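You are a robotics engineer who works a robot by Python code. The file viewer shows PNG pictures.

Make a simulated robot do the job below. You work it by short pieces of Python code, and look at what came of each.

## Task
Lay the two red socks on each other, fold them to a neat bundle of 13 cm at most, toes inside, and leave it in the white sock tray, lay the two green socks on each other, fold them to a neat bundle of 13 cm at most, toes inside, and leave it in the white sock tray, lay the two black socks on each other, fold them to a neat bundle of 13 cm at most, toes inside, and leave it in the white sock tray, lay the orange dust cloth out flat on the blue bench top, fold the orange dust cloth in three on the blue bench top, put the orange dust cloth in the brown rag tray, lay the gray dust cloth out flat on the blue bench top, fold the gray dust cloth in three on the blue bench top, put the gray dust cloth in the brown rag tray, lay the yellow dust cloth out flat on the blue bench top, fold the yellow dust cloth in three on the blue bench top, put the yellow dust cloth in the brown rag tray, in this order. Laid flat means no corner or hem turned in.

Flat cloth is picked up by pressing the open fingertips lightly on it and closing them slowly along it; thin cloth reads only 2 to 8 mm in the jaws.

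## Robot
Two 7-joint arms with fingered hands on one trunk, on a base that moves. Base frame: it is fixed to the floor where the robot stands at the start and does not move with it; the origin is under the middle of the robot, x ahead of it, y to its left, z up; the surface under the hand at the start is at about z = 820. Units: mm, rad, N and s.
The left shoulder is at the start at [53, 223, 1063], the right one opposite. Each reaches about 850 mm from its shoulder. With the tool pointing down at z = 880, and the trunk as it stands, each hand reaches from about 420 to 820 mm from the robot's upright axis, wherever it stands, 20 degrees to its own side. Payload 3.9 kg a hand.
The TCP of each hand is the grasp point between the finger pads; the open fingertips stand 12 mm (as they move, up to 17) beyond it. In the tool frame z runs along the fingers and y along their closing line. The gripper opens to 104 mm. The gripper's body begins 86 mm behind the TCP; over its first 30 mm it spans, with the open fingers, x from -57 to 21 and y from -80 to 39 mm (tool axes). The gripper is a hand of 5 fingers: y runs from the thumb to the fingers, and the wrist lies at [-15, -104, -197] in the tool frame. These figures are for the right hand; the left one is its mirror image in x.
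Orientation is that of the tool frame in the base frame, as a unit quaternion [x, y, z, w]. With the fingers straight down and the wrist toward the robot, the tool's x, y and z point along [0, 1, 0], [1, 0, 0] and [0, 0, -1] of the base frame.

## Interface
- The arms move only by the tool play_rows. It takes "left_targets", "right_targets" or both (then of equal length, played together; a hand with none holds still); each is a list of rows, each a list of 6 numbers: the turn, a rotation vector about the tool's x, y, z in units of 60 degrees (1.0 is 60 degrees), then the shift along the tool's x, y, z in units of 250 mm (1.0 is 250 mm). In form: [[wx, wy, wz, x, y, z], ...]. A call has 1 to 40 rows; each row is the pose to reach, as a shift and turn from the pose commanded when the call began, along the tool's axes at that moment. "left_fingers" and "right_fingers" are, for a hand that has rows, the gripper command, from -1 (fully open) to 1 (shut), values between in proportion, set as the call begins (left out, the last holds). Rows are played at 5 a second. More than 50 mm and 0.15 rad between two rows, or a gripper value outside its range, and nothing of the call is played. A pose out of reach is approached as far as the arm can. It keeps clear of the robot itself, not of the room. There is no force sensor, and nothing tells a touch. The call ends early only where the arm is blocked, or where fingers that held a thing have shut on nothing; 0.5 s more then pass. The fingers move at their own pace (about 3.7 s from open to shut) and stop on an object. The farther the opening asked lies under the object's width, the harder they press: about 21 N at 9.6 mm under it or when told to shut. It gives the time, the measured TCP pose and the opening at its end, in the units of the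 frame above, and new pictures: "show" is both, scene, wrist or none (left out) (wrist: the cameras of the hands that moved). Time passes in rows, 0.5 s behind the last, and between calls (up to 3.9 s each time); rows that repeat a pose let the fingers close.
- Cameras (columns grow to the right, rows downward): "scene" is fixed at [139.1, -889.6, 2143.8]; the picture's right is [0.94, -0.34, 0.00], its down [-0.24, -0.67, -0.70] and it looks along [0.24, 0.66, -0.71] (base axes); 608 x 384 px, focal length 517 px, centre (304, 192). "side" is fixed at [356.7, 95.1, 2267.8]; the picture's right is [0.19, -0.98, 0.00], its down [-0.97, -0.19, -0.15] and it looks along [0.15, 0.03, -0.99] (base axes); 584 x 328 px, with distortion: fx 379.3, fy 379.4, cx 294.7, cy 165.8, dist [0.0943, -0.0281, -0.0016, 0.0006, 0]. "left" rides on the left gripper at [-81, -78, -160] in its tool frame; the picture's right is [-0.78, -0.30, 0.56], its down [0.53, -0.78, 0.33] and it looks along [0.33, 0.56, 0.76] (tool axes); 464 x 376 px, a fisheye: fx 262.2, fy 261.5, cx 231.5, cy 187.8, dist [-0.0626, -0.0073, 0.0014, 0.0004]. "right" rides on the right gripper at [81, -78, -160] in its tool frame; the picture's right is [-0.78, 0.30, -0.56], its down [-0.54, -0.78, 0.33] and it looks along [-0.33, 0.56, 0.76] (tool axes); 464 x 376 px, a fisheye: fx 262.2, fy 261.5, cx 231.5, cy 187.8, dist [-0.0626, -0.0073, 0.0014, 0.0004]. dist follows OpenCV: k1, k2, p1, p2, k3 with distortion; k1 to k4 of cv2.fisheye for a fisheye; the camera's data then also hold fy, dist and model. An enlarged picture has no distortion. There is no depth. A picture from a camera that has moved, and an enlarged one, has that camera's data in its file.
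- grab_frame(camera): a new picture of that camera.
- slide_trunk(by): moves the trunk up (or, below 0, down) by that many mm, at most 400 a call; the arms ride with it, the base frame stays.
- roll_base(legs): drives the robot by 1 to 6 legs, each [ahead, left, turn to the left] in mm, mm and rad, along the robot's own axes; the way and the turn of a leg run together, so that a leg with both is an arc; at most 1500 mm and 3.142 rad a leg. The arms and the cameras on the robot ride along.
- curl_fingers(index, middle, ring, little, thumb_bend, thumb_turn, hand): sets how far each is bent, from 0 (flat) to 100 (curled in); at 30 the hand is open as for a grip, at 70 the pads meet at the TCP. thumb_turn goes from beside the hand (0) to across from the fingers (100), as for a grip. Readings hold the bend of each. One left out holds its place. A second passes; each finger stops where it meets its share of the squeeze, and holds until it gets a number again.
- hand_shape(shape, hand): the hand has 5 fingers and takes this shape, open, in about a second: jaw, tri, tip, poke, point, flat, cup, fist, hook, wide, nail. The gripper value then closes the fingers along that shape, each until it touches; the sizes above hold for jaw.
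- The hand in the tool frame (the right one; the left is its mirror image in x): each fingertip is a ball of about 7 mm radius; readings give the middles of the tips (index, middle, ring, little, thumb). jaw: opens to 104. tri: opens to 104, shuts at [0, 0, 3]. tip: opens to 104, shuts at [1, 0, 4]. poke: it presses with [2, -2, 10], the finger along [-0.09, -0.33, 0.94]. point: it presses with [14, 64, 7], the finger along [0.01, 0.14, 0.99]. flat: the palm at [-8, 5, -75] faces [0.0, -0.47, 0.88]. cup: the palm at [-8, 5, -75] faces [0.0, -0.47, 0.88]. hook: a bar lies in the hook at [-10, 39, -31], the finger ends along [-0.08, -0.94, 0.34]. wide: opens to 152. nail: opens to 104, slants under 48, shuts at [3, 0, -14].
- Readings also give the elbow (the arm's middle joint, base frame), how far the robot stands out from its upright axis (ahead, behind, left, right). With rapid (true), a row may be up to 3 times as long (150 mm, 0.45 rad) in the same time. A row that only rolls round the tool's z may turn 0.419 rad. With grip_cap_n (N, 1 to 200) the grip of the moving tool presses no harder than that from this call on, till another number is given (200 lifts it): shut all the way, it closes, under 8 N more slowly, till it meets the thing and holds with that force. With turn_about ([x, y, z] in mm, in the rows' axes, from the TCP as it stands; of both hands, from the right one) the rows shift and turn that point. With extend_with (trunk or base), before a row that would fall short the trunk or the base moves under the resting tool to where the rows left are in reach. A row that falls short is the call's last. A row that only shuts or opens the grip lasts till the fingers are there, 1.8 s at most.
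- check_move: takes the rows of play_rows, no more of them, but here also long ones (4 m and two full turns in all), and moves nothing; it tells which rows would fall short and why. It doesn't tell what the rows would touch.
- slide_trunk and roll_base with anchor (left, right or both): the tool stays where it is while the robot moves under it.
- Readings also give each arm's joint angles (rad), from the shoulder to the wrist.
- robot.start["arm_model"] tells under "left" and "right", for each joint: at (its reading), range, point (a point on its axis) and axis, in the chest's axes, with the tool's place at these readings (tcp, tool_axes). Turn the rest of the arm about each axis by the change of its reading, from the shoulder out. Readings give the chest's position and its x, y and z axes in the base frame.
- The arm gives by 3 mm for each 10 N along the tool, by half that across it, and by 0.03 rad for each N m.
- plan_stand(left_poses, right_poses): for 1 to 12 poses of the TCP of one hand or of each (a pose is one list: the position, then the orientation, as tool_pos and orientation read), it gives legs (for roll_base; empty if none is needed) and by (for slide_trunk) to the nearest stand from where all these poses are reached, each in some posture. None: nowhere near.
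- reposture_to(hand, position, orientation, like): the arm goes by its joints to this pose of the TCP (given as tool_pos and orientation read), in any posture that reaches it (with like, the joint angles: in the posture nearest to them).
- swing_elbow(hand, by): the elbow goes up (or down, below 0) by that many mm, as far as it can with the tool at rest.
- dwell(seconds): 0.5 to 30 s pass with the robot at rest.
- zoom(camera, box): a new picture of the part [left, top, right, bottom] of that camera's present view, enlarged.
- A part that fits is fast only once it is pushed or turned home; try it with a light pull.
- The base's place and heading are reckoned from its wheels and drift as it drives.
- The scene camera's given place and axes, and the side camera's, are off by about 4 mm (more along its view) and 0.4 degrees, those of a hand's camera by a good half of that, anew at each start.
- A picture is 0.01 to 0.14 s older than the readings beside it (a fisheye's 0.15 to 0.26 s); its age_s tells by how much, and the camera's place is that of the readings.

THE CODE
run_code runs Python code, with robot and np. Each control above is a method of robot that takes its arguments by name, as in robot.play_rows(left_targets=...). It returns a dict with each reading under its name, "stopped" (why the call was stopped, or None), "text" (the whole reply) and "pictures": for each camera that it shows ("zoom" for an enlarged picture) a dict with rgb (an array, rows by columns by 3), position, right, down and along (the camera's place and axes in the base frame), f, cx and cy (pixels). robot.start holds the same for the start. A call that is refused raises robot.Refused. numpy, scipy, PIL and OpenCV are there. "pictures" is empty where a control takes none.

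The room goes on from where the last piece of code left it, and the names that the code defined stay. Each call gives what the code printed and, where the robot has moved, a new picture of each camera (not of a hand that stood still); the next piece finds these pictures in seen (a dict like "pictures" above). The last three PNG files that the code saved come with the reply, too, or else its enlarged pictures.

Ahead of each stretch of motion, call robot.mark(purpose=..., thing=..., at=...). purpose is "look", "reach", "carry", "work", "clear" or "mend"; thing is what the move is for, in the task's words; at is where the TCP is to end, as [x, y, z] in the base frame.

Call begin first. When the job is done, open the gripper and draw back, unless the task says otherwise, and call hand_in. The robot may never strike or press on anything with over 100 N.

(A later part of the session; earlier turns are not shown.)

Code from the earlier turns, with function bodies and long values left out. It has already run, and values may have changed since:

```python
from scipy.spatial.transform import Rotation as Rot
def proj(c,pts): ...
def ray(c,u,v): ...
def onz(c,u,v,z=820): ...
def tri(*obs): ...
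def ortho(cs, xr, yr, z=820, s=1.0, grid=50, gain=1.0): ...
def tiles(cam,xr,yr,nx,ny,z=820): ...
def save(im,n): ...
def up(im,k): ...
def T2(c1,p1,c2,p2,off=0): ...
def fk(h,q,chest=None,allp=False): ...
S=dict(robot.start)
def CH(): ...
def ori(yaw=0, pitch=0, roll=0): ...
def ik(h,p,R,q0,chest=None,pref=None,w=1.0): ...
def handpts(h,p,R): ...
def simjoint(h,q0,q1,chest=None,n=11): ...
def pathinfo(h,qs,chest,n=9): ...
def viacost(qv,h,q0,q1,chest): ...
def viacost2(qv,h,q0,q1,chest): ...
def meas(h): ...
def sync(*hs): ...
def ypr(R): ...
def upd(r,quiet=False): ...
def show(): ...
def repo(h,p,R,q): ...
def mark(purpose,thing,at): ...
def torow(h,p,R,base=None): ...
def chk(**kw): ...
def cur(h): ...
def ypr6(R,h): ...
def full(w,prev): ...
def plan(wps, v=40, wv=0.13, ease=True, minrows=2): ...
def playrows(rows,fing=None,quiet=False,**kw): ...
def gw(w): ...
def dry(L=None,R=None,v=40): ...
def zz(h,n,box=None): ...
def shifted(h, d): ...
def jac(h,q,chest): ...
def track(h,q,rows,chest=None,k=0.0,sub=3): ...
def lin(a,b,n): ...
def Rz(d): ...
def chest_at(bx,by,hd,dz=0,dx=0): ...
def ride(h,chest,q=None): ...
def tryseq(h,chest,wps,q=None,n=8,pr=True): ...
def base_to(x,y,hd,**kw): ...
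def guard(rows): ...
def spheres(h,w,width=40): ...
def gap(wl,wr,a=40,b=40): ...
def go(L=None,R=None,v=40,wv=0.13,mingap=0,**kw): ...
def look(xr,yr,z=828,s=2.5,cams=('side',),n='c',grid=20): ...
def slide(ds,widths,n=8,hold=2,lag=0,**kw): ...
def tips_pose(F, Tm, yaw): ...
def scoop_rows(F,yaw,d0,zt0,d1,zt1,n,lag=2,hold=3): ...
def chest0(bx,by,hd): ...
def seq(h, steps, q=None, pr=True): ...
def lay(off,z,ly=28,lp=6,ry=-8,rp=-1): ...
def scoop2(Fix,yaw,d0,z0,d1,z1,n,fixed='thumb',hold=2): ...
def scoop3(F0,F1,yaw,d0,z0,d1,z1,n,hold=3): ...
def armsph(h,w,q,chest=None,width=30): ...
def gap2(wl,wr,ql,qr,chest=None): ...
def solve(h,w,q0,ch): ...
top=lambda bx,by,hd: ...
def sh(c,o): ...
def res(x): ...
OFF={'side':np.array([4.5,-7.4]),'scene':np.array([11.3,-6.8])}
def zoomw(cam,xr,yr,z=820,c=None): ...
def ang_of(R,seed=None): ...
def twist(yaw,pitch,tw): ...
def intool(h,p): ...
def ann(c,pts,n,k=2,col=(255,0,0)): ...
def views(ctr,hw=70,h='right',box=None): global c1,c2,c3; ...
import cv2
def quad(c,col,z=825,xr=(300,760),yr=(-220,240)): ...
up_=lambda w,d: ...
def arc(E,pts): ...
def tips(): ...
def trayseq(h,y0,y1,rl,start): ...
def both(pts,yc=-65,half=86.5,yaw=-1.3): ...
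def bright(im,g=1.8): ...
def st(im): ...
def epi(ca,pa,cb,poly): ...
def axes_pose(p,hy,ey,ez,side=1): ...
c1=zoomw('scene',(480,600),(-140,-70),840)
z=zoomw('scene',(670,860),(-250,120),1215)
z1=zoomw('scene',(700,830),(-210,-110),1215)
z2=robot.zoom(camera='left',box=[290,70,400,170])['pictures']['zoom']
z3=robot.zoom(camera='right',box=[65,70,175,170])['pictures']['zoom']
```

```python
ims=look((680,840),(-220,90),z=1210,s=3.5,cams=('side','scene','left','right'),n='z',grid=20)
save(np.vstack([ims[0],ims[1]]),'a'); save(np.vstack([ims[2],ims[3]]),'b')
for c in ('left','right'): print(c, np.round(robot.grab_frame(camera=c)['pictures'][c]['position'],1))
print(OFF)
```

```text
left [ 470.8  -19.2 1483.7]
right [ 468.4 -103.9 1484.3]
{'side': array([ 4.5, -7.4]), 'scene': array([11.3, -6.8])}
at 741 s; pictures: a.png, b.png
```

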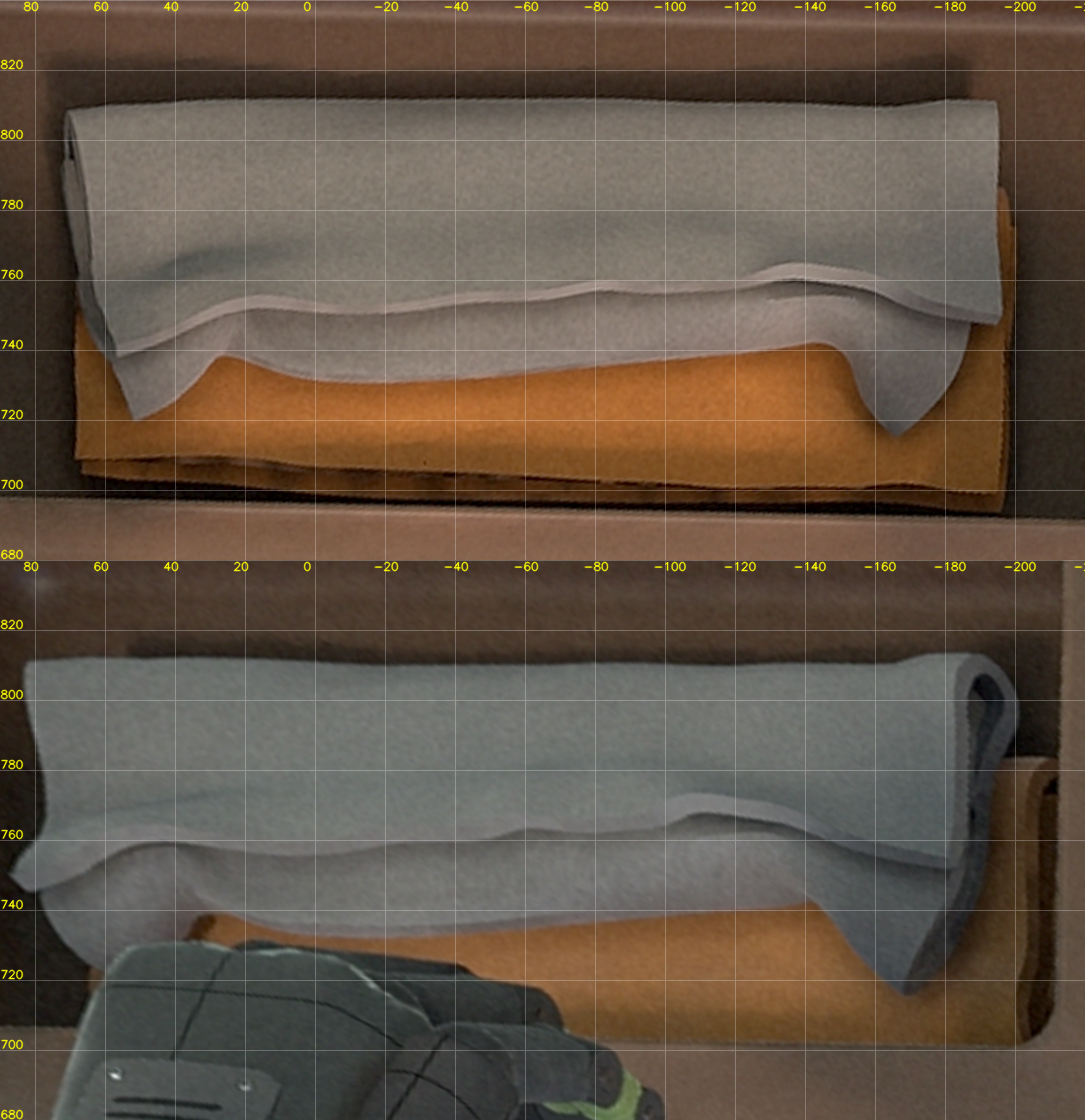

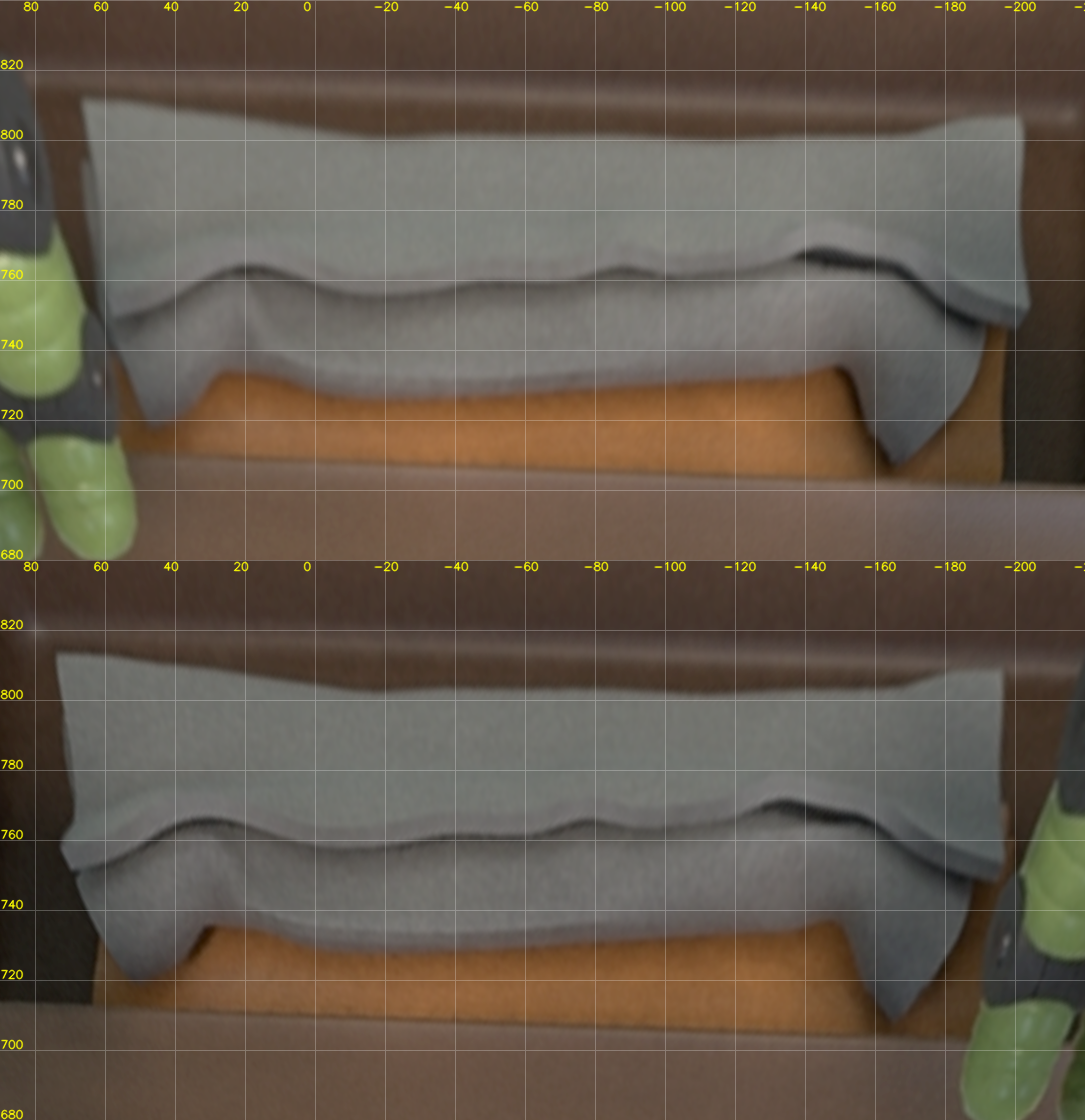

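```python
mark('mend','gray dust cloth',[722,-60,1213])
for h in('left','right'):
    r=robot.curl_fingers(hand=h,index=64,middle=100,ring=100,little=100,thumb_bend=10,thumb_turn=0); upd(r,True)
print(r['text'][-1500:])
tips()
zl=zz('left','e',[0,80,330,376]); 
views((575,-164,1340),hw=45,h=None)
```

```text
t: 743.6
left_tool_pos: [576.4, 36.9, 1329.6]
left_orientation: [0.705, 0.699, 0.005, 0.115]
left_width: 100.7
left_shape: fingers
left_bend: [64.0, 91.0, 91.0, 89.0, 7.0, 48.0]
left_fingertips: [[-5.7, 13.7, 3.9], [10.2, -20.1, -38.1], [22.7, -24.5, -43.3], [33.1, -20.1, -44.8], [-76.9, -69.2, -34.1]]
left_joint angles: [1.6, 0.349, -0.834, 1.62, 0.887, -1.806, 0.972]
left_elbow: [362.0, 292.0, 1297.0]
right_tool_pos: [572.3, -163.7, 1329.8]
right_orientation: [0.715, 0.69, 0.116, 0.008]
right_width: 81.8
right_shape: fingers
right_bend: [64.0, 82.0, 80.0, 79.0, 4.0, 78.0]
right_fingertips: [[6.0, 15.5, 3.4], [-10.3, -13.8, -19.0], [-24.9, -14.2, -20.3], [-35.4, -10.4, -25.2], [33.9, -76.0, -10.5]]
right_joint angles: [1.932, 0.672, -1.325, 1.691, -1.887, 1.484, -2.042]
right_elbow: [298.0, -442.0, 1374.0]
trunk travel left (down, up): [-388.0, 3.0]
robot x, y, heading: [37.5, -27.0, 0.001]
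stands out: [570.0, 300.0, 400.0, 490.0]
chest position: [11.7, -29.7, 1273.9]
chest axes: [[1.0, -0.0013, -0.0023], [0.0013, 1.0, 0.0005], [0.0023, -0.0005, 1.0]]
left [[590.4, 30.7, 1329.0], [550.4, 52.8, 1361.7], [545.5, 65.9, 1364.1], [549.8, 76.5, 1364.7], [500.8, -34.1, 1362.9]]
right [[588.3, -158.0, 1330.1], [555.1, -176.0, 1344.3], [554.2, -190.6, 1343.3], [556.8, -201.9, 1347.1], [496.4, -128.1, 1332.2]]
at 744 s; pictures: scene, right, left, side, e.png, a.png, b.png
```

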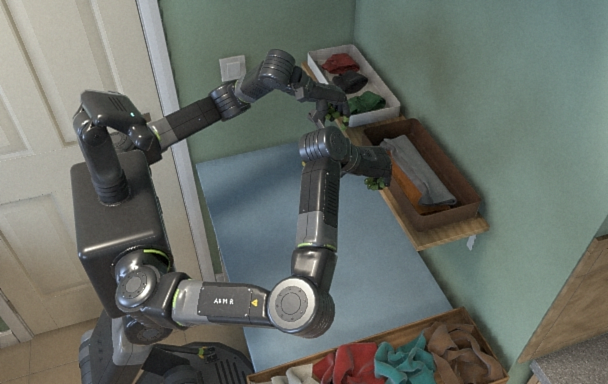

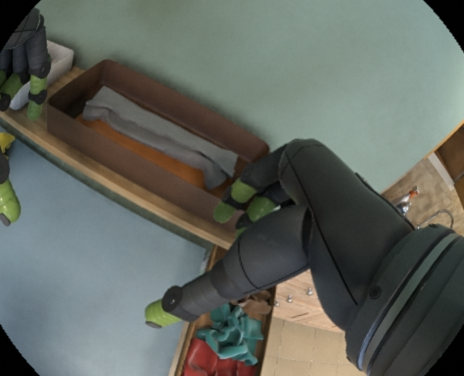

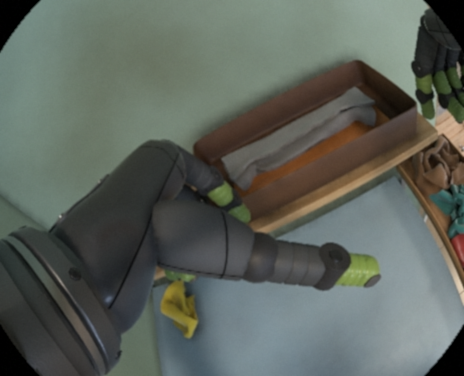

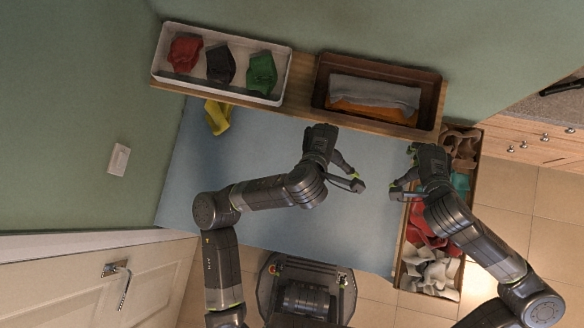

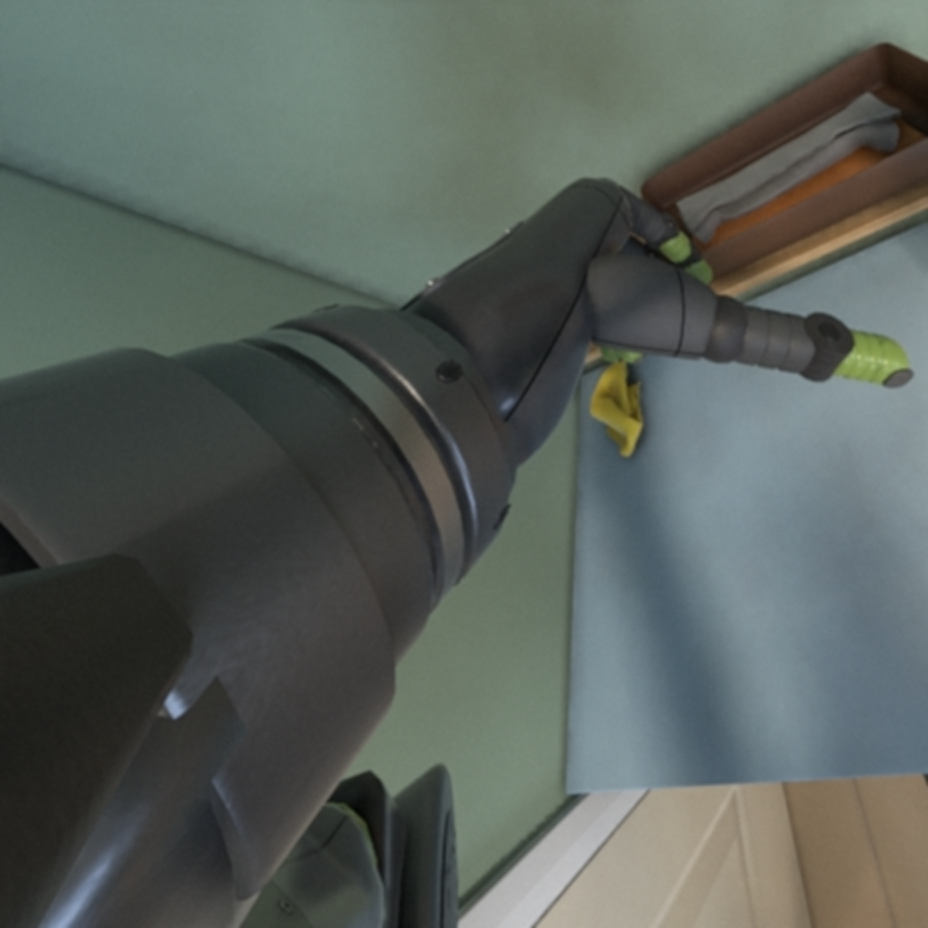

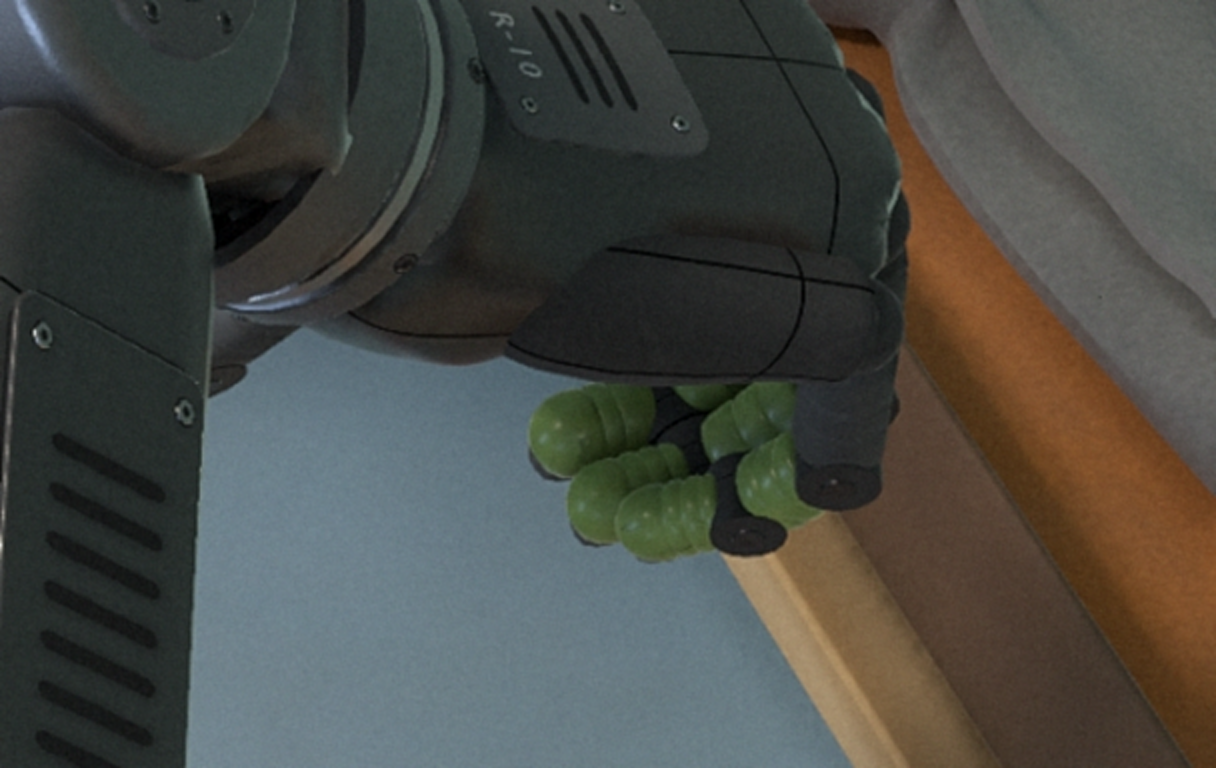

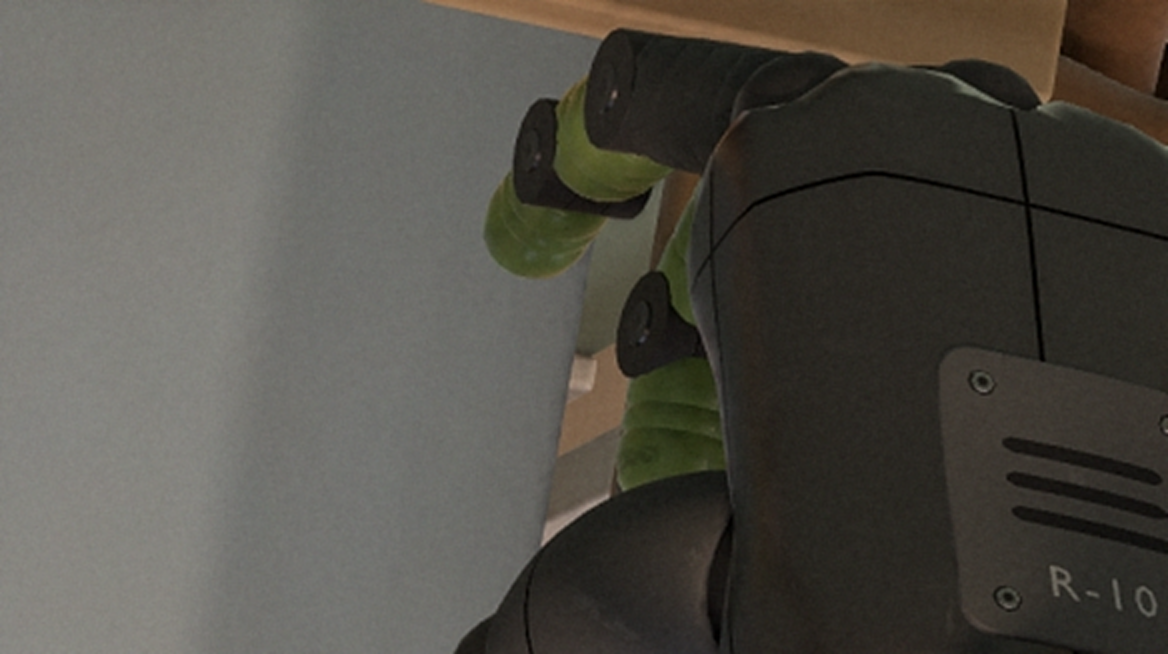

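```python
r=robot.grab_frame(camera='left'); print(r['text'][:900]); save(up(r['pictures']['left']['rgb'],2),'a')
```

```text
taken
at 744 s; pictures: a.png
```

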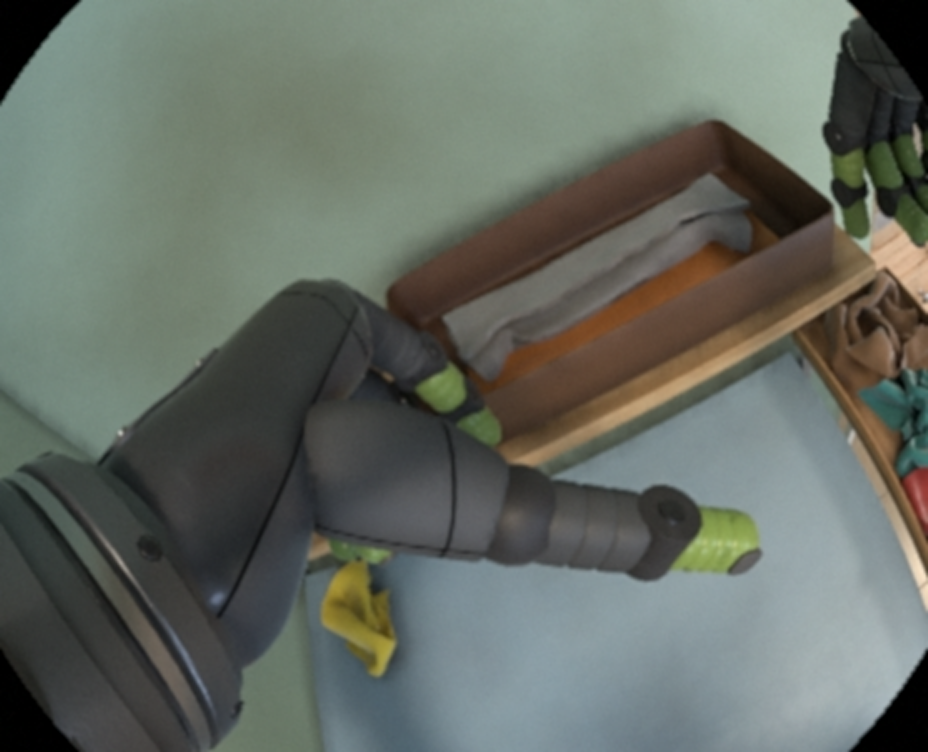

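```python
for h in('left','right'):
    r=robot.curl_fingers(hand=h,thumb_bend=55,thumb_turn=0); upd(r,True)
for h in('left','right'): print(S[h+'_bend'],S[h+'_fingertips'])
tips()
zl=zz('left','e',[100,60,464,376]); zr=zz('right','f',[0,60,364,376])
```

```text
[64.0, 100.0, 100.0, 100.0, 41.0, 5.0] [[-5.7, 13.7, 3.9], [10.5, -6.5, -57.0], [25.0, -9.7, -62.3], [35.5, -9.7, -65.9], [-98.0, -0.8, -68.3]]
[64.0, 99.0, 97.0, 95.0, 44.0, 26.0] [[6.0, 15.5, 3.4], [-9.4, -9.2, -55.3], [-24.8, -15.8, -56.7], [-34.0, -16.2, -59.0], [89.0, -16.2, -40.6]]
left [[590.4, 30.7, 1329.0], [560.6, 56.1, 1382.4], [556.9, 71.2, 1384.8], [556.5, 82.2, 1386.6], [562.0, -49.3, 1411.0]]
right [[588.3, -158.0, 1330.1], [553.3, -180.8, 1380.6], [546.2, -195.9, 1378.4], [545.2, -205.3, 1379.2], [551.1, -81.0, 1380.3]]
at 746 s; pictures: scene, left, side, e.png, f.png
```

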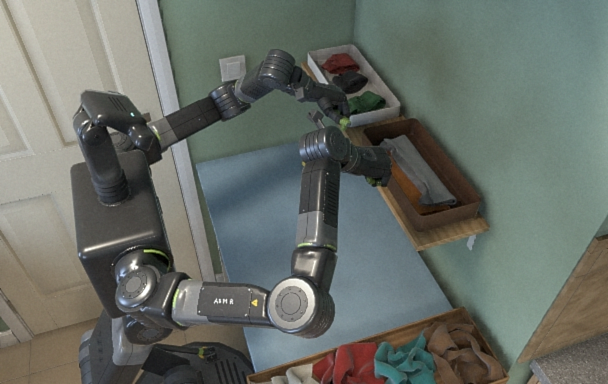

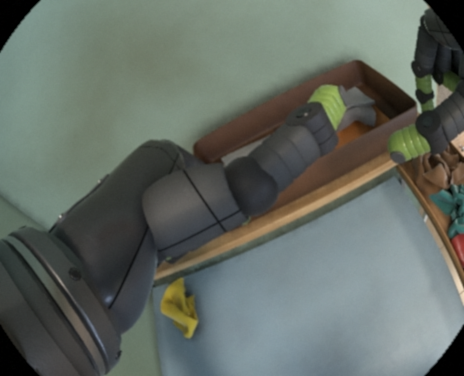

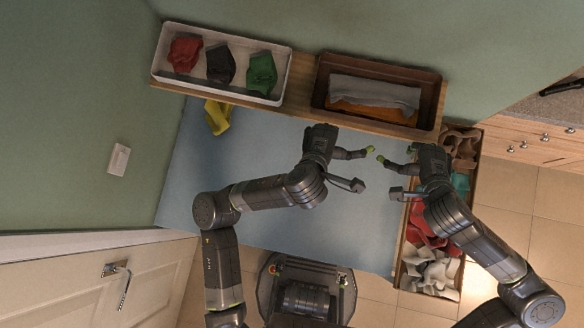

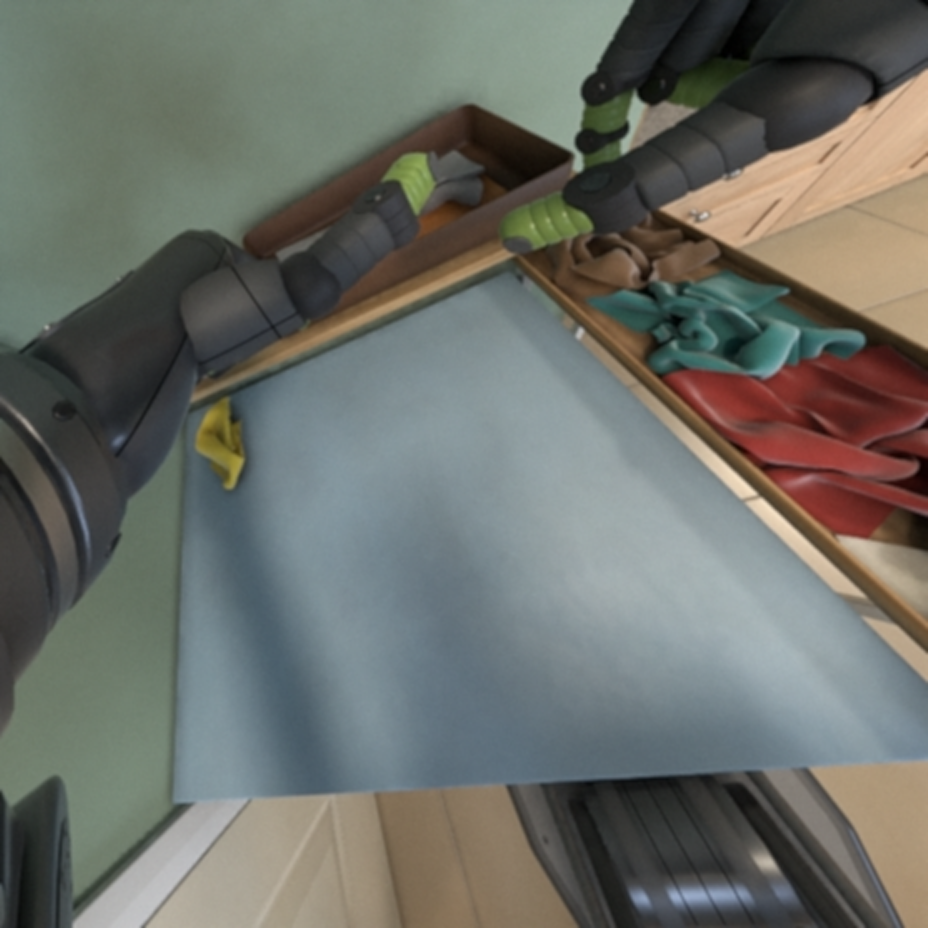

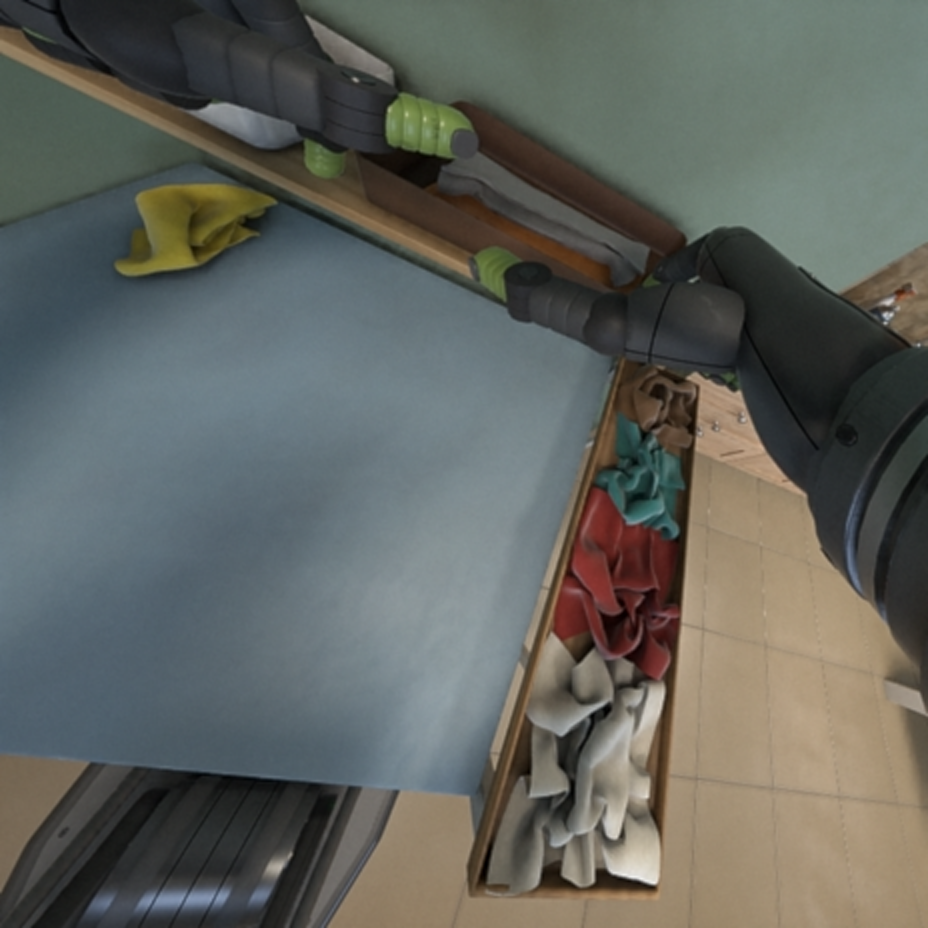

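```python
views((575,-190,1360),hw=32,h=None)
im=up(c1['rgb'],2).copy()
Rr=Rot.from_quat(S['right_orientation']).as_matrix(); p0=np.array(S['right_tool_pos'])
for xx,col in((-27,(255,255,0)),(-42,(0,255,255))):
  for yy in range(-20,41,20):
    for zz_ in range(-60,1,20):
        a,b=proj(c1,p0+Rr@[xx,yy,zz_]); cv2.circle(im,(int(2*a),int(2*b)),4,col,-1)
        if yy in(-20,40): cv2.putText(im,'%d,%d'%(yy,zz_),(int(2*a)+5,int(2*b)),0,.5,col,1)
for t in S['right_fingertips']:
    a,b=proj(c1,p0+Rr@t); cv2.circle(im,(int(2*a),int(2*b)),6,(255,0,0),2)
save(im,'a'); import os; os.remove('b.png')
```

```text
at 746 s; pictures: a.png
```

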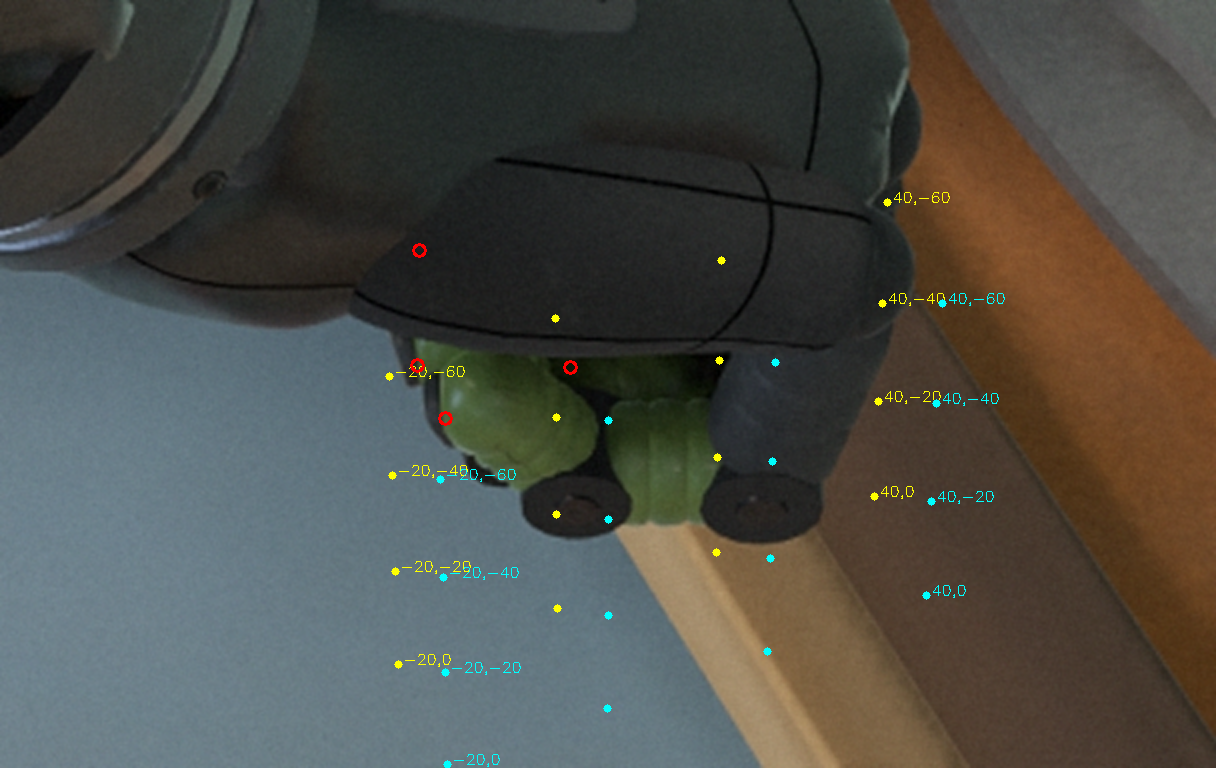

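```python
def tipw(h,p,yaw=0,pitch=12,roll=0):
    t=np.array(S[h+'_fingertips'][0]); return [*(np.array(p,float)-ori(yaw,pitch,roll)@t),yaw,pitch,roll]
mark('mend','gray dust cloth',[712,-62,1222])
go(L=[tipw('left',(690,46,1295),roll=-3),tipw('left',(714,46,1250)),tipw('left',(716,46,1225))],
   R=[tipw('right',(700,-171,1295),roll=3),tipw('right',(725,-170,1250)),tipw('right',(727,-170,1225))],v=[28,16,9],mingap=5)
tips()
z1=zoomw('scene',(690,800),(-215,-120),1215); save(up(st(z1['rgb']),2),'a')
zl=zz('left','e',[200,60,464,300]); zr=zz('right','f',[0,60,264,300])
```

```text
left [ 700.7   53.1 1225.7] ypr [-0.1 12.   0. ] w 104.0 q [ 1.51  0.28 -1.02  1.25  0.69 -1.45  0.77] elb [369.0, 267.0, 1263.0] ('err', array([-1.1,  1.4, -0.3]))
right [ 711.1 -174.6 1225.6] ypr [-0.1 12.   0. ] w 102.3 q [ 1.75  0.48 -1.47  1.25 -2.09  1.19 -2.29] elb [344.0, -385.0, 1329.0] ('err', array([-0. ,  1.4,  0.5]))
t 749.2 base [37.5, -27.0, 0.001] chest [12.8, -29.6, 1271.8] 0.2 [-388.0, 3.0]
left [[714.9, 47.4, 1224.7], [682.5, 63.6, 1280.1], [678.3, 78.1, 1284.6], [677.7, 88.0, 1289.1], [685.6, -44.9, 1292.3]]
right [[727.0, -168.6, 1225.5], [692.8, -184.2, 1279.7], [688.2, -198.3, 1284.9], [686.7, -209.8, 1289.2], [696.3, -76.4, 1291.5]]
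at 749 s; pictures: scene, right, left, side, a.png, e.png, f.png
```

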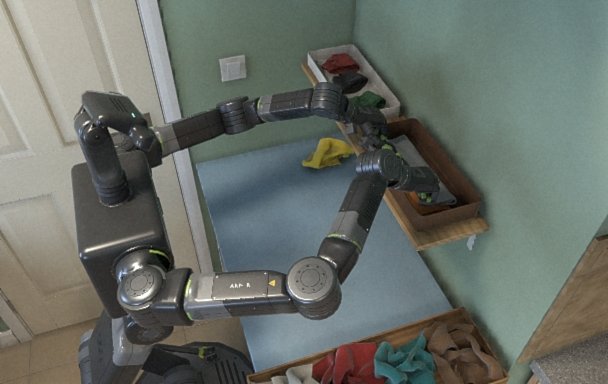

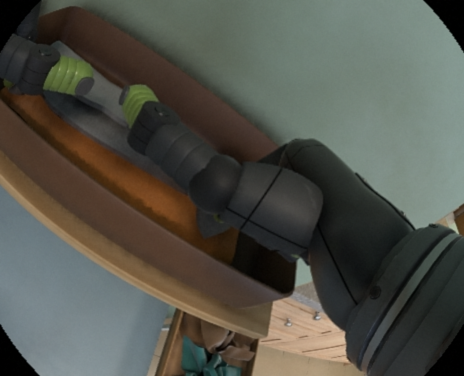

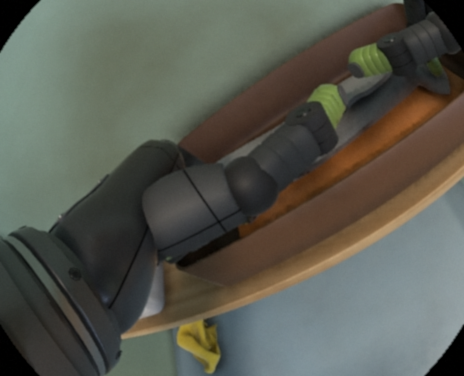

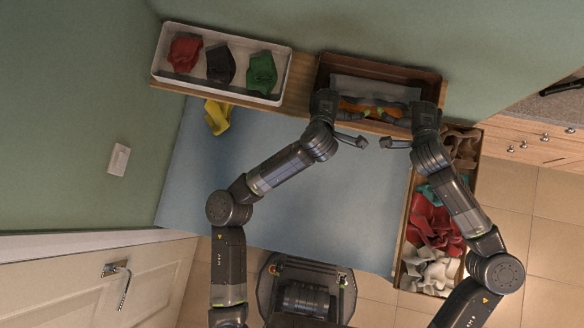

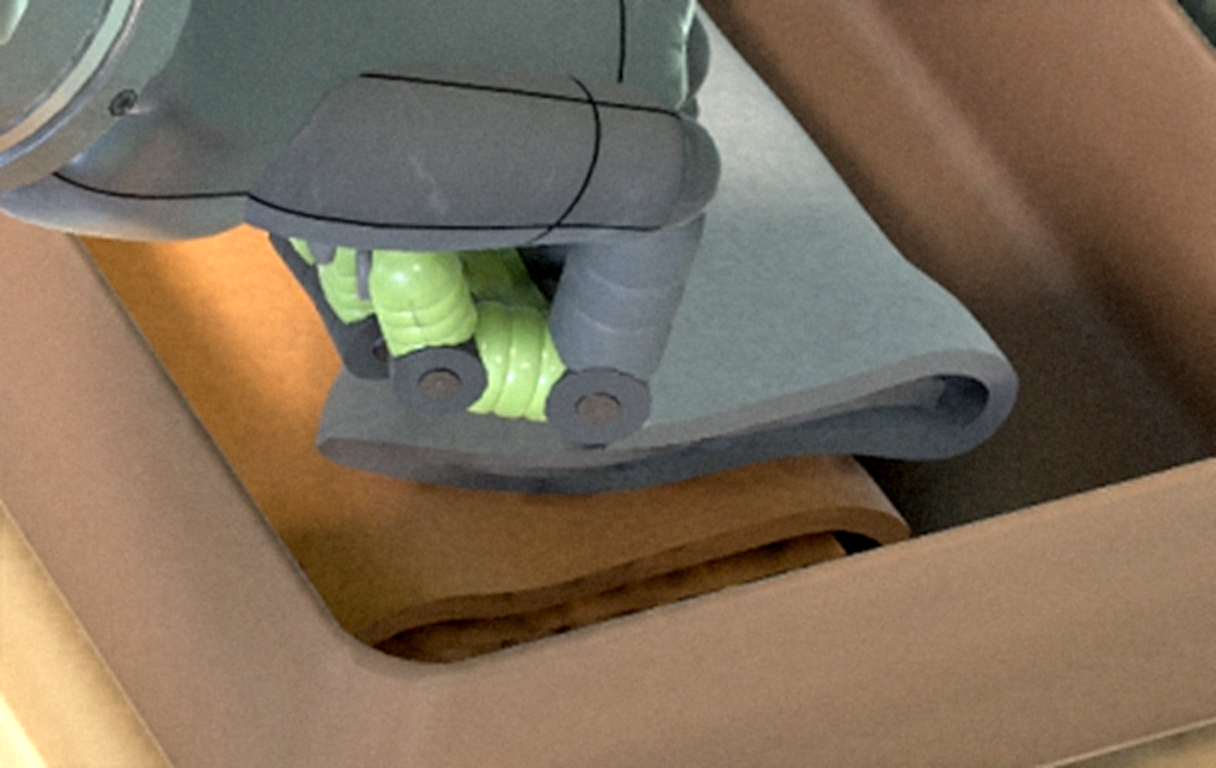

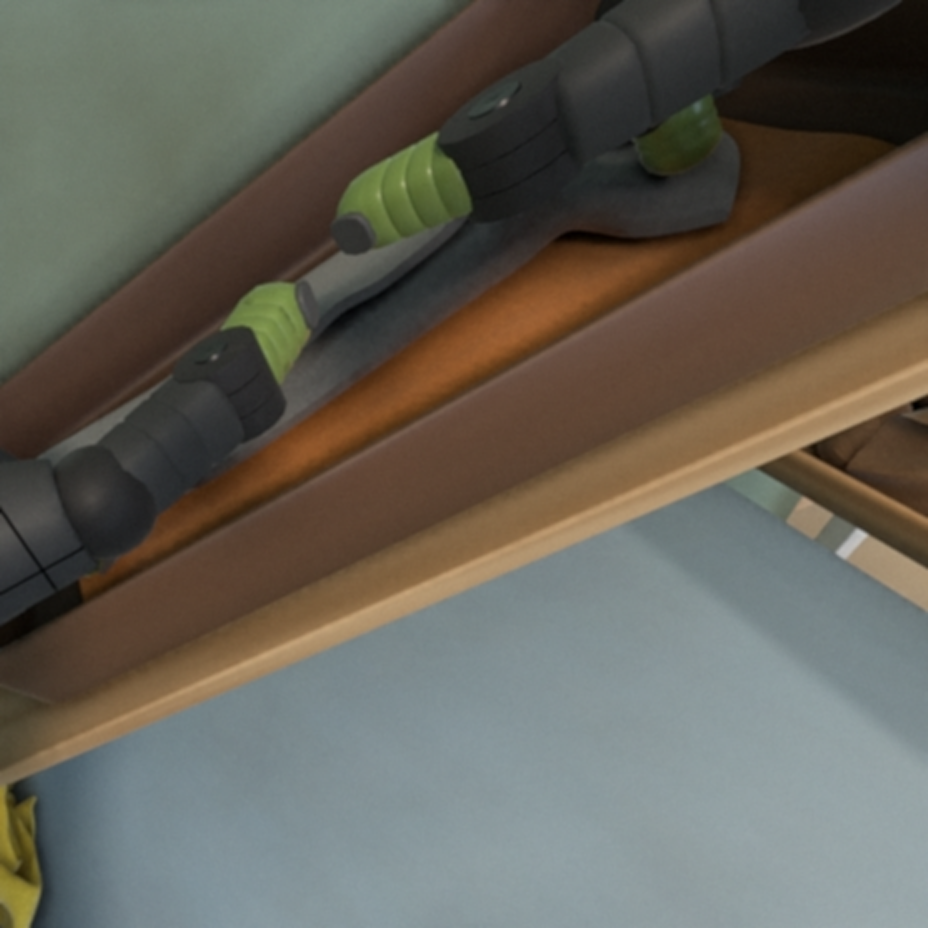

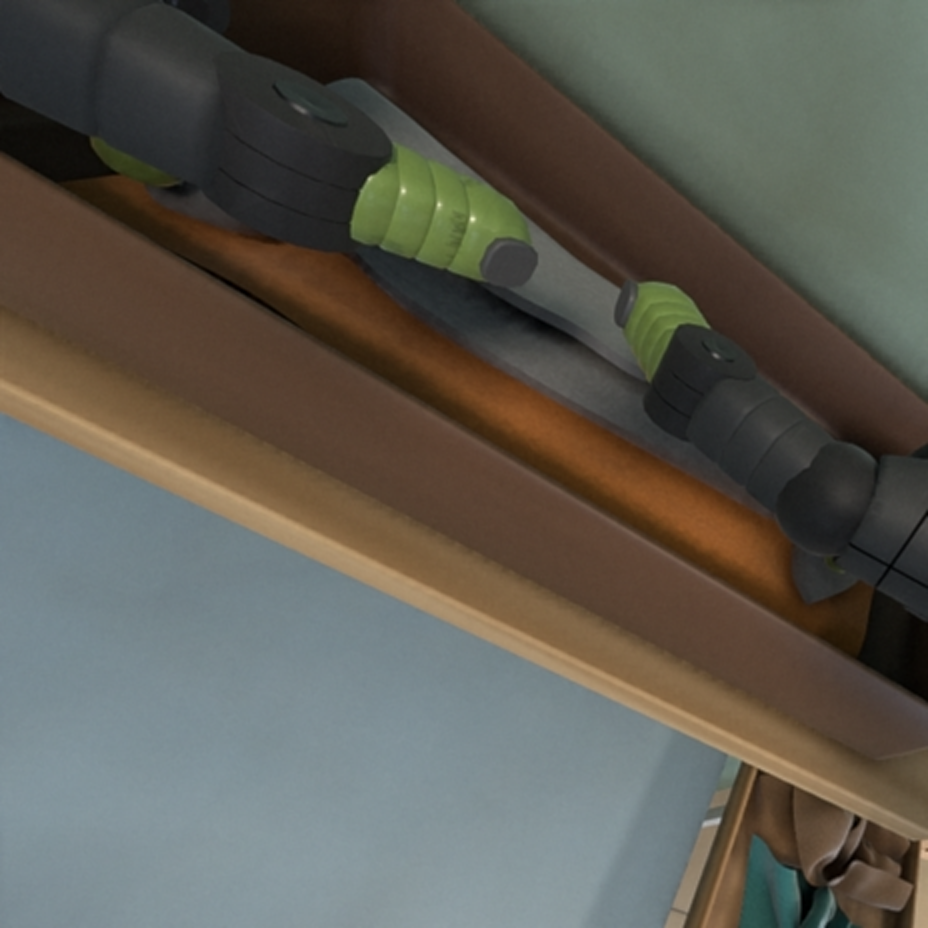

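```python
mark('mend','gray dust cloth',[706,-63,1212])
go(L=[tipw('left',(722,46,1218)),tipw('left',(728,48,1213)),tipw('left',(724,56,1211.5),roll=1),tipw('left',(721,61,1211),roll=2)],
   R=[tipw('right',(729,-171,1218)),tipw('right',(728,-174,1213)),tipw('right',(724,-183,1211.5),roll=-1),tipw('right',(720,-191,1211),roll=-1)],v=3,mingap=5)
tips()
z1=zoomw('scene',(690,800),(-215,-120),1215); save(up(st(z1['rgb']),2),'a')
zl=zz('left','e',[200,40,464,280]); zr=zz('right','f',[0,40,264,280])
```

```text
left [ 705.7   67.9 1211.9] ypr [-0.2 12.   1.8] w 104.0 q [ 1.49  0.3  -1.02  1.25  0.67 -1.44  0.74] elb [367.0, 274.0, 1256.0] ('err', array([-1.1,  1.2, -0.3]))
right [ 704.3 -196.1 1211.3] ypr [-0.2 12.2 -0.8] w 102.3 q [ 1.74  0.54 -1.48  1.32 -2.11  1.18 -2.29] elb [335.0, -405.0, 1322.0] ('err', array([0.2, 0.9, 0.1]))
t 752.6 base [37.5, -27.0, 0.001] chest [12.7, -29.7, 1271.8] 0.2 [-388.0, 3.0]
left [[719.9, 62.2, 1210.8], [687.5, 76.7, 1266.6], [683.3, 91.1, 1271.6], [682.7, 100.9, 1276.4], [690.3, -32.1, 1275.4]]
right [[720.2, -190.1, 1211.2], [685.9, -204.9, 1265.5], [681.2, -218.9, 1270.9], [679.6, -230.3, 1275.3], [689.5, -96.9, 1275.8]]
at 753 s; pictures: scene, right, left, side, a.png, e.png, f.png
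```

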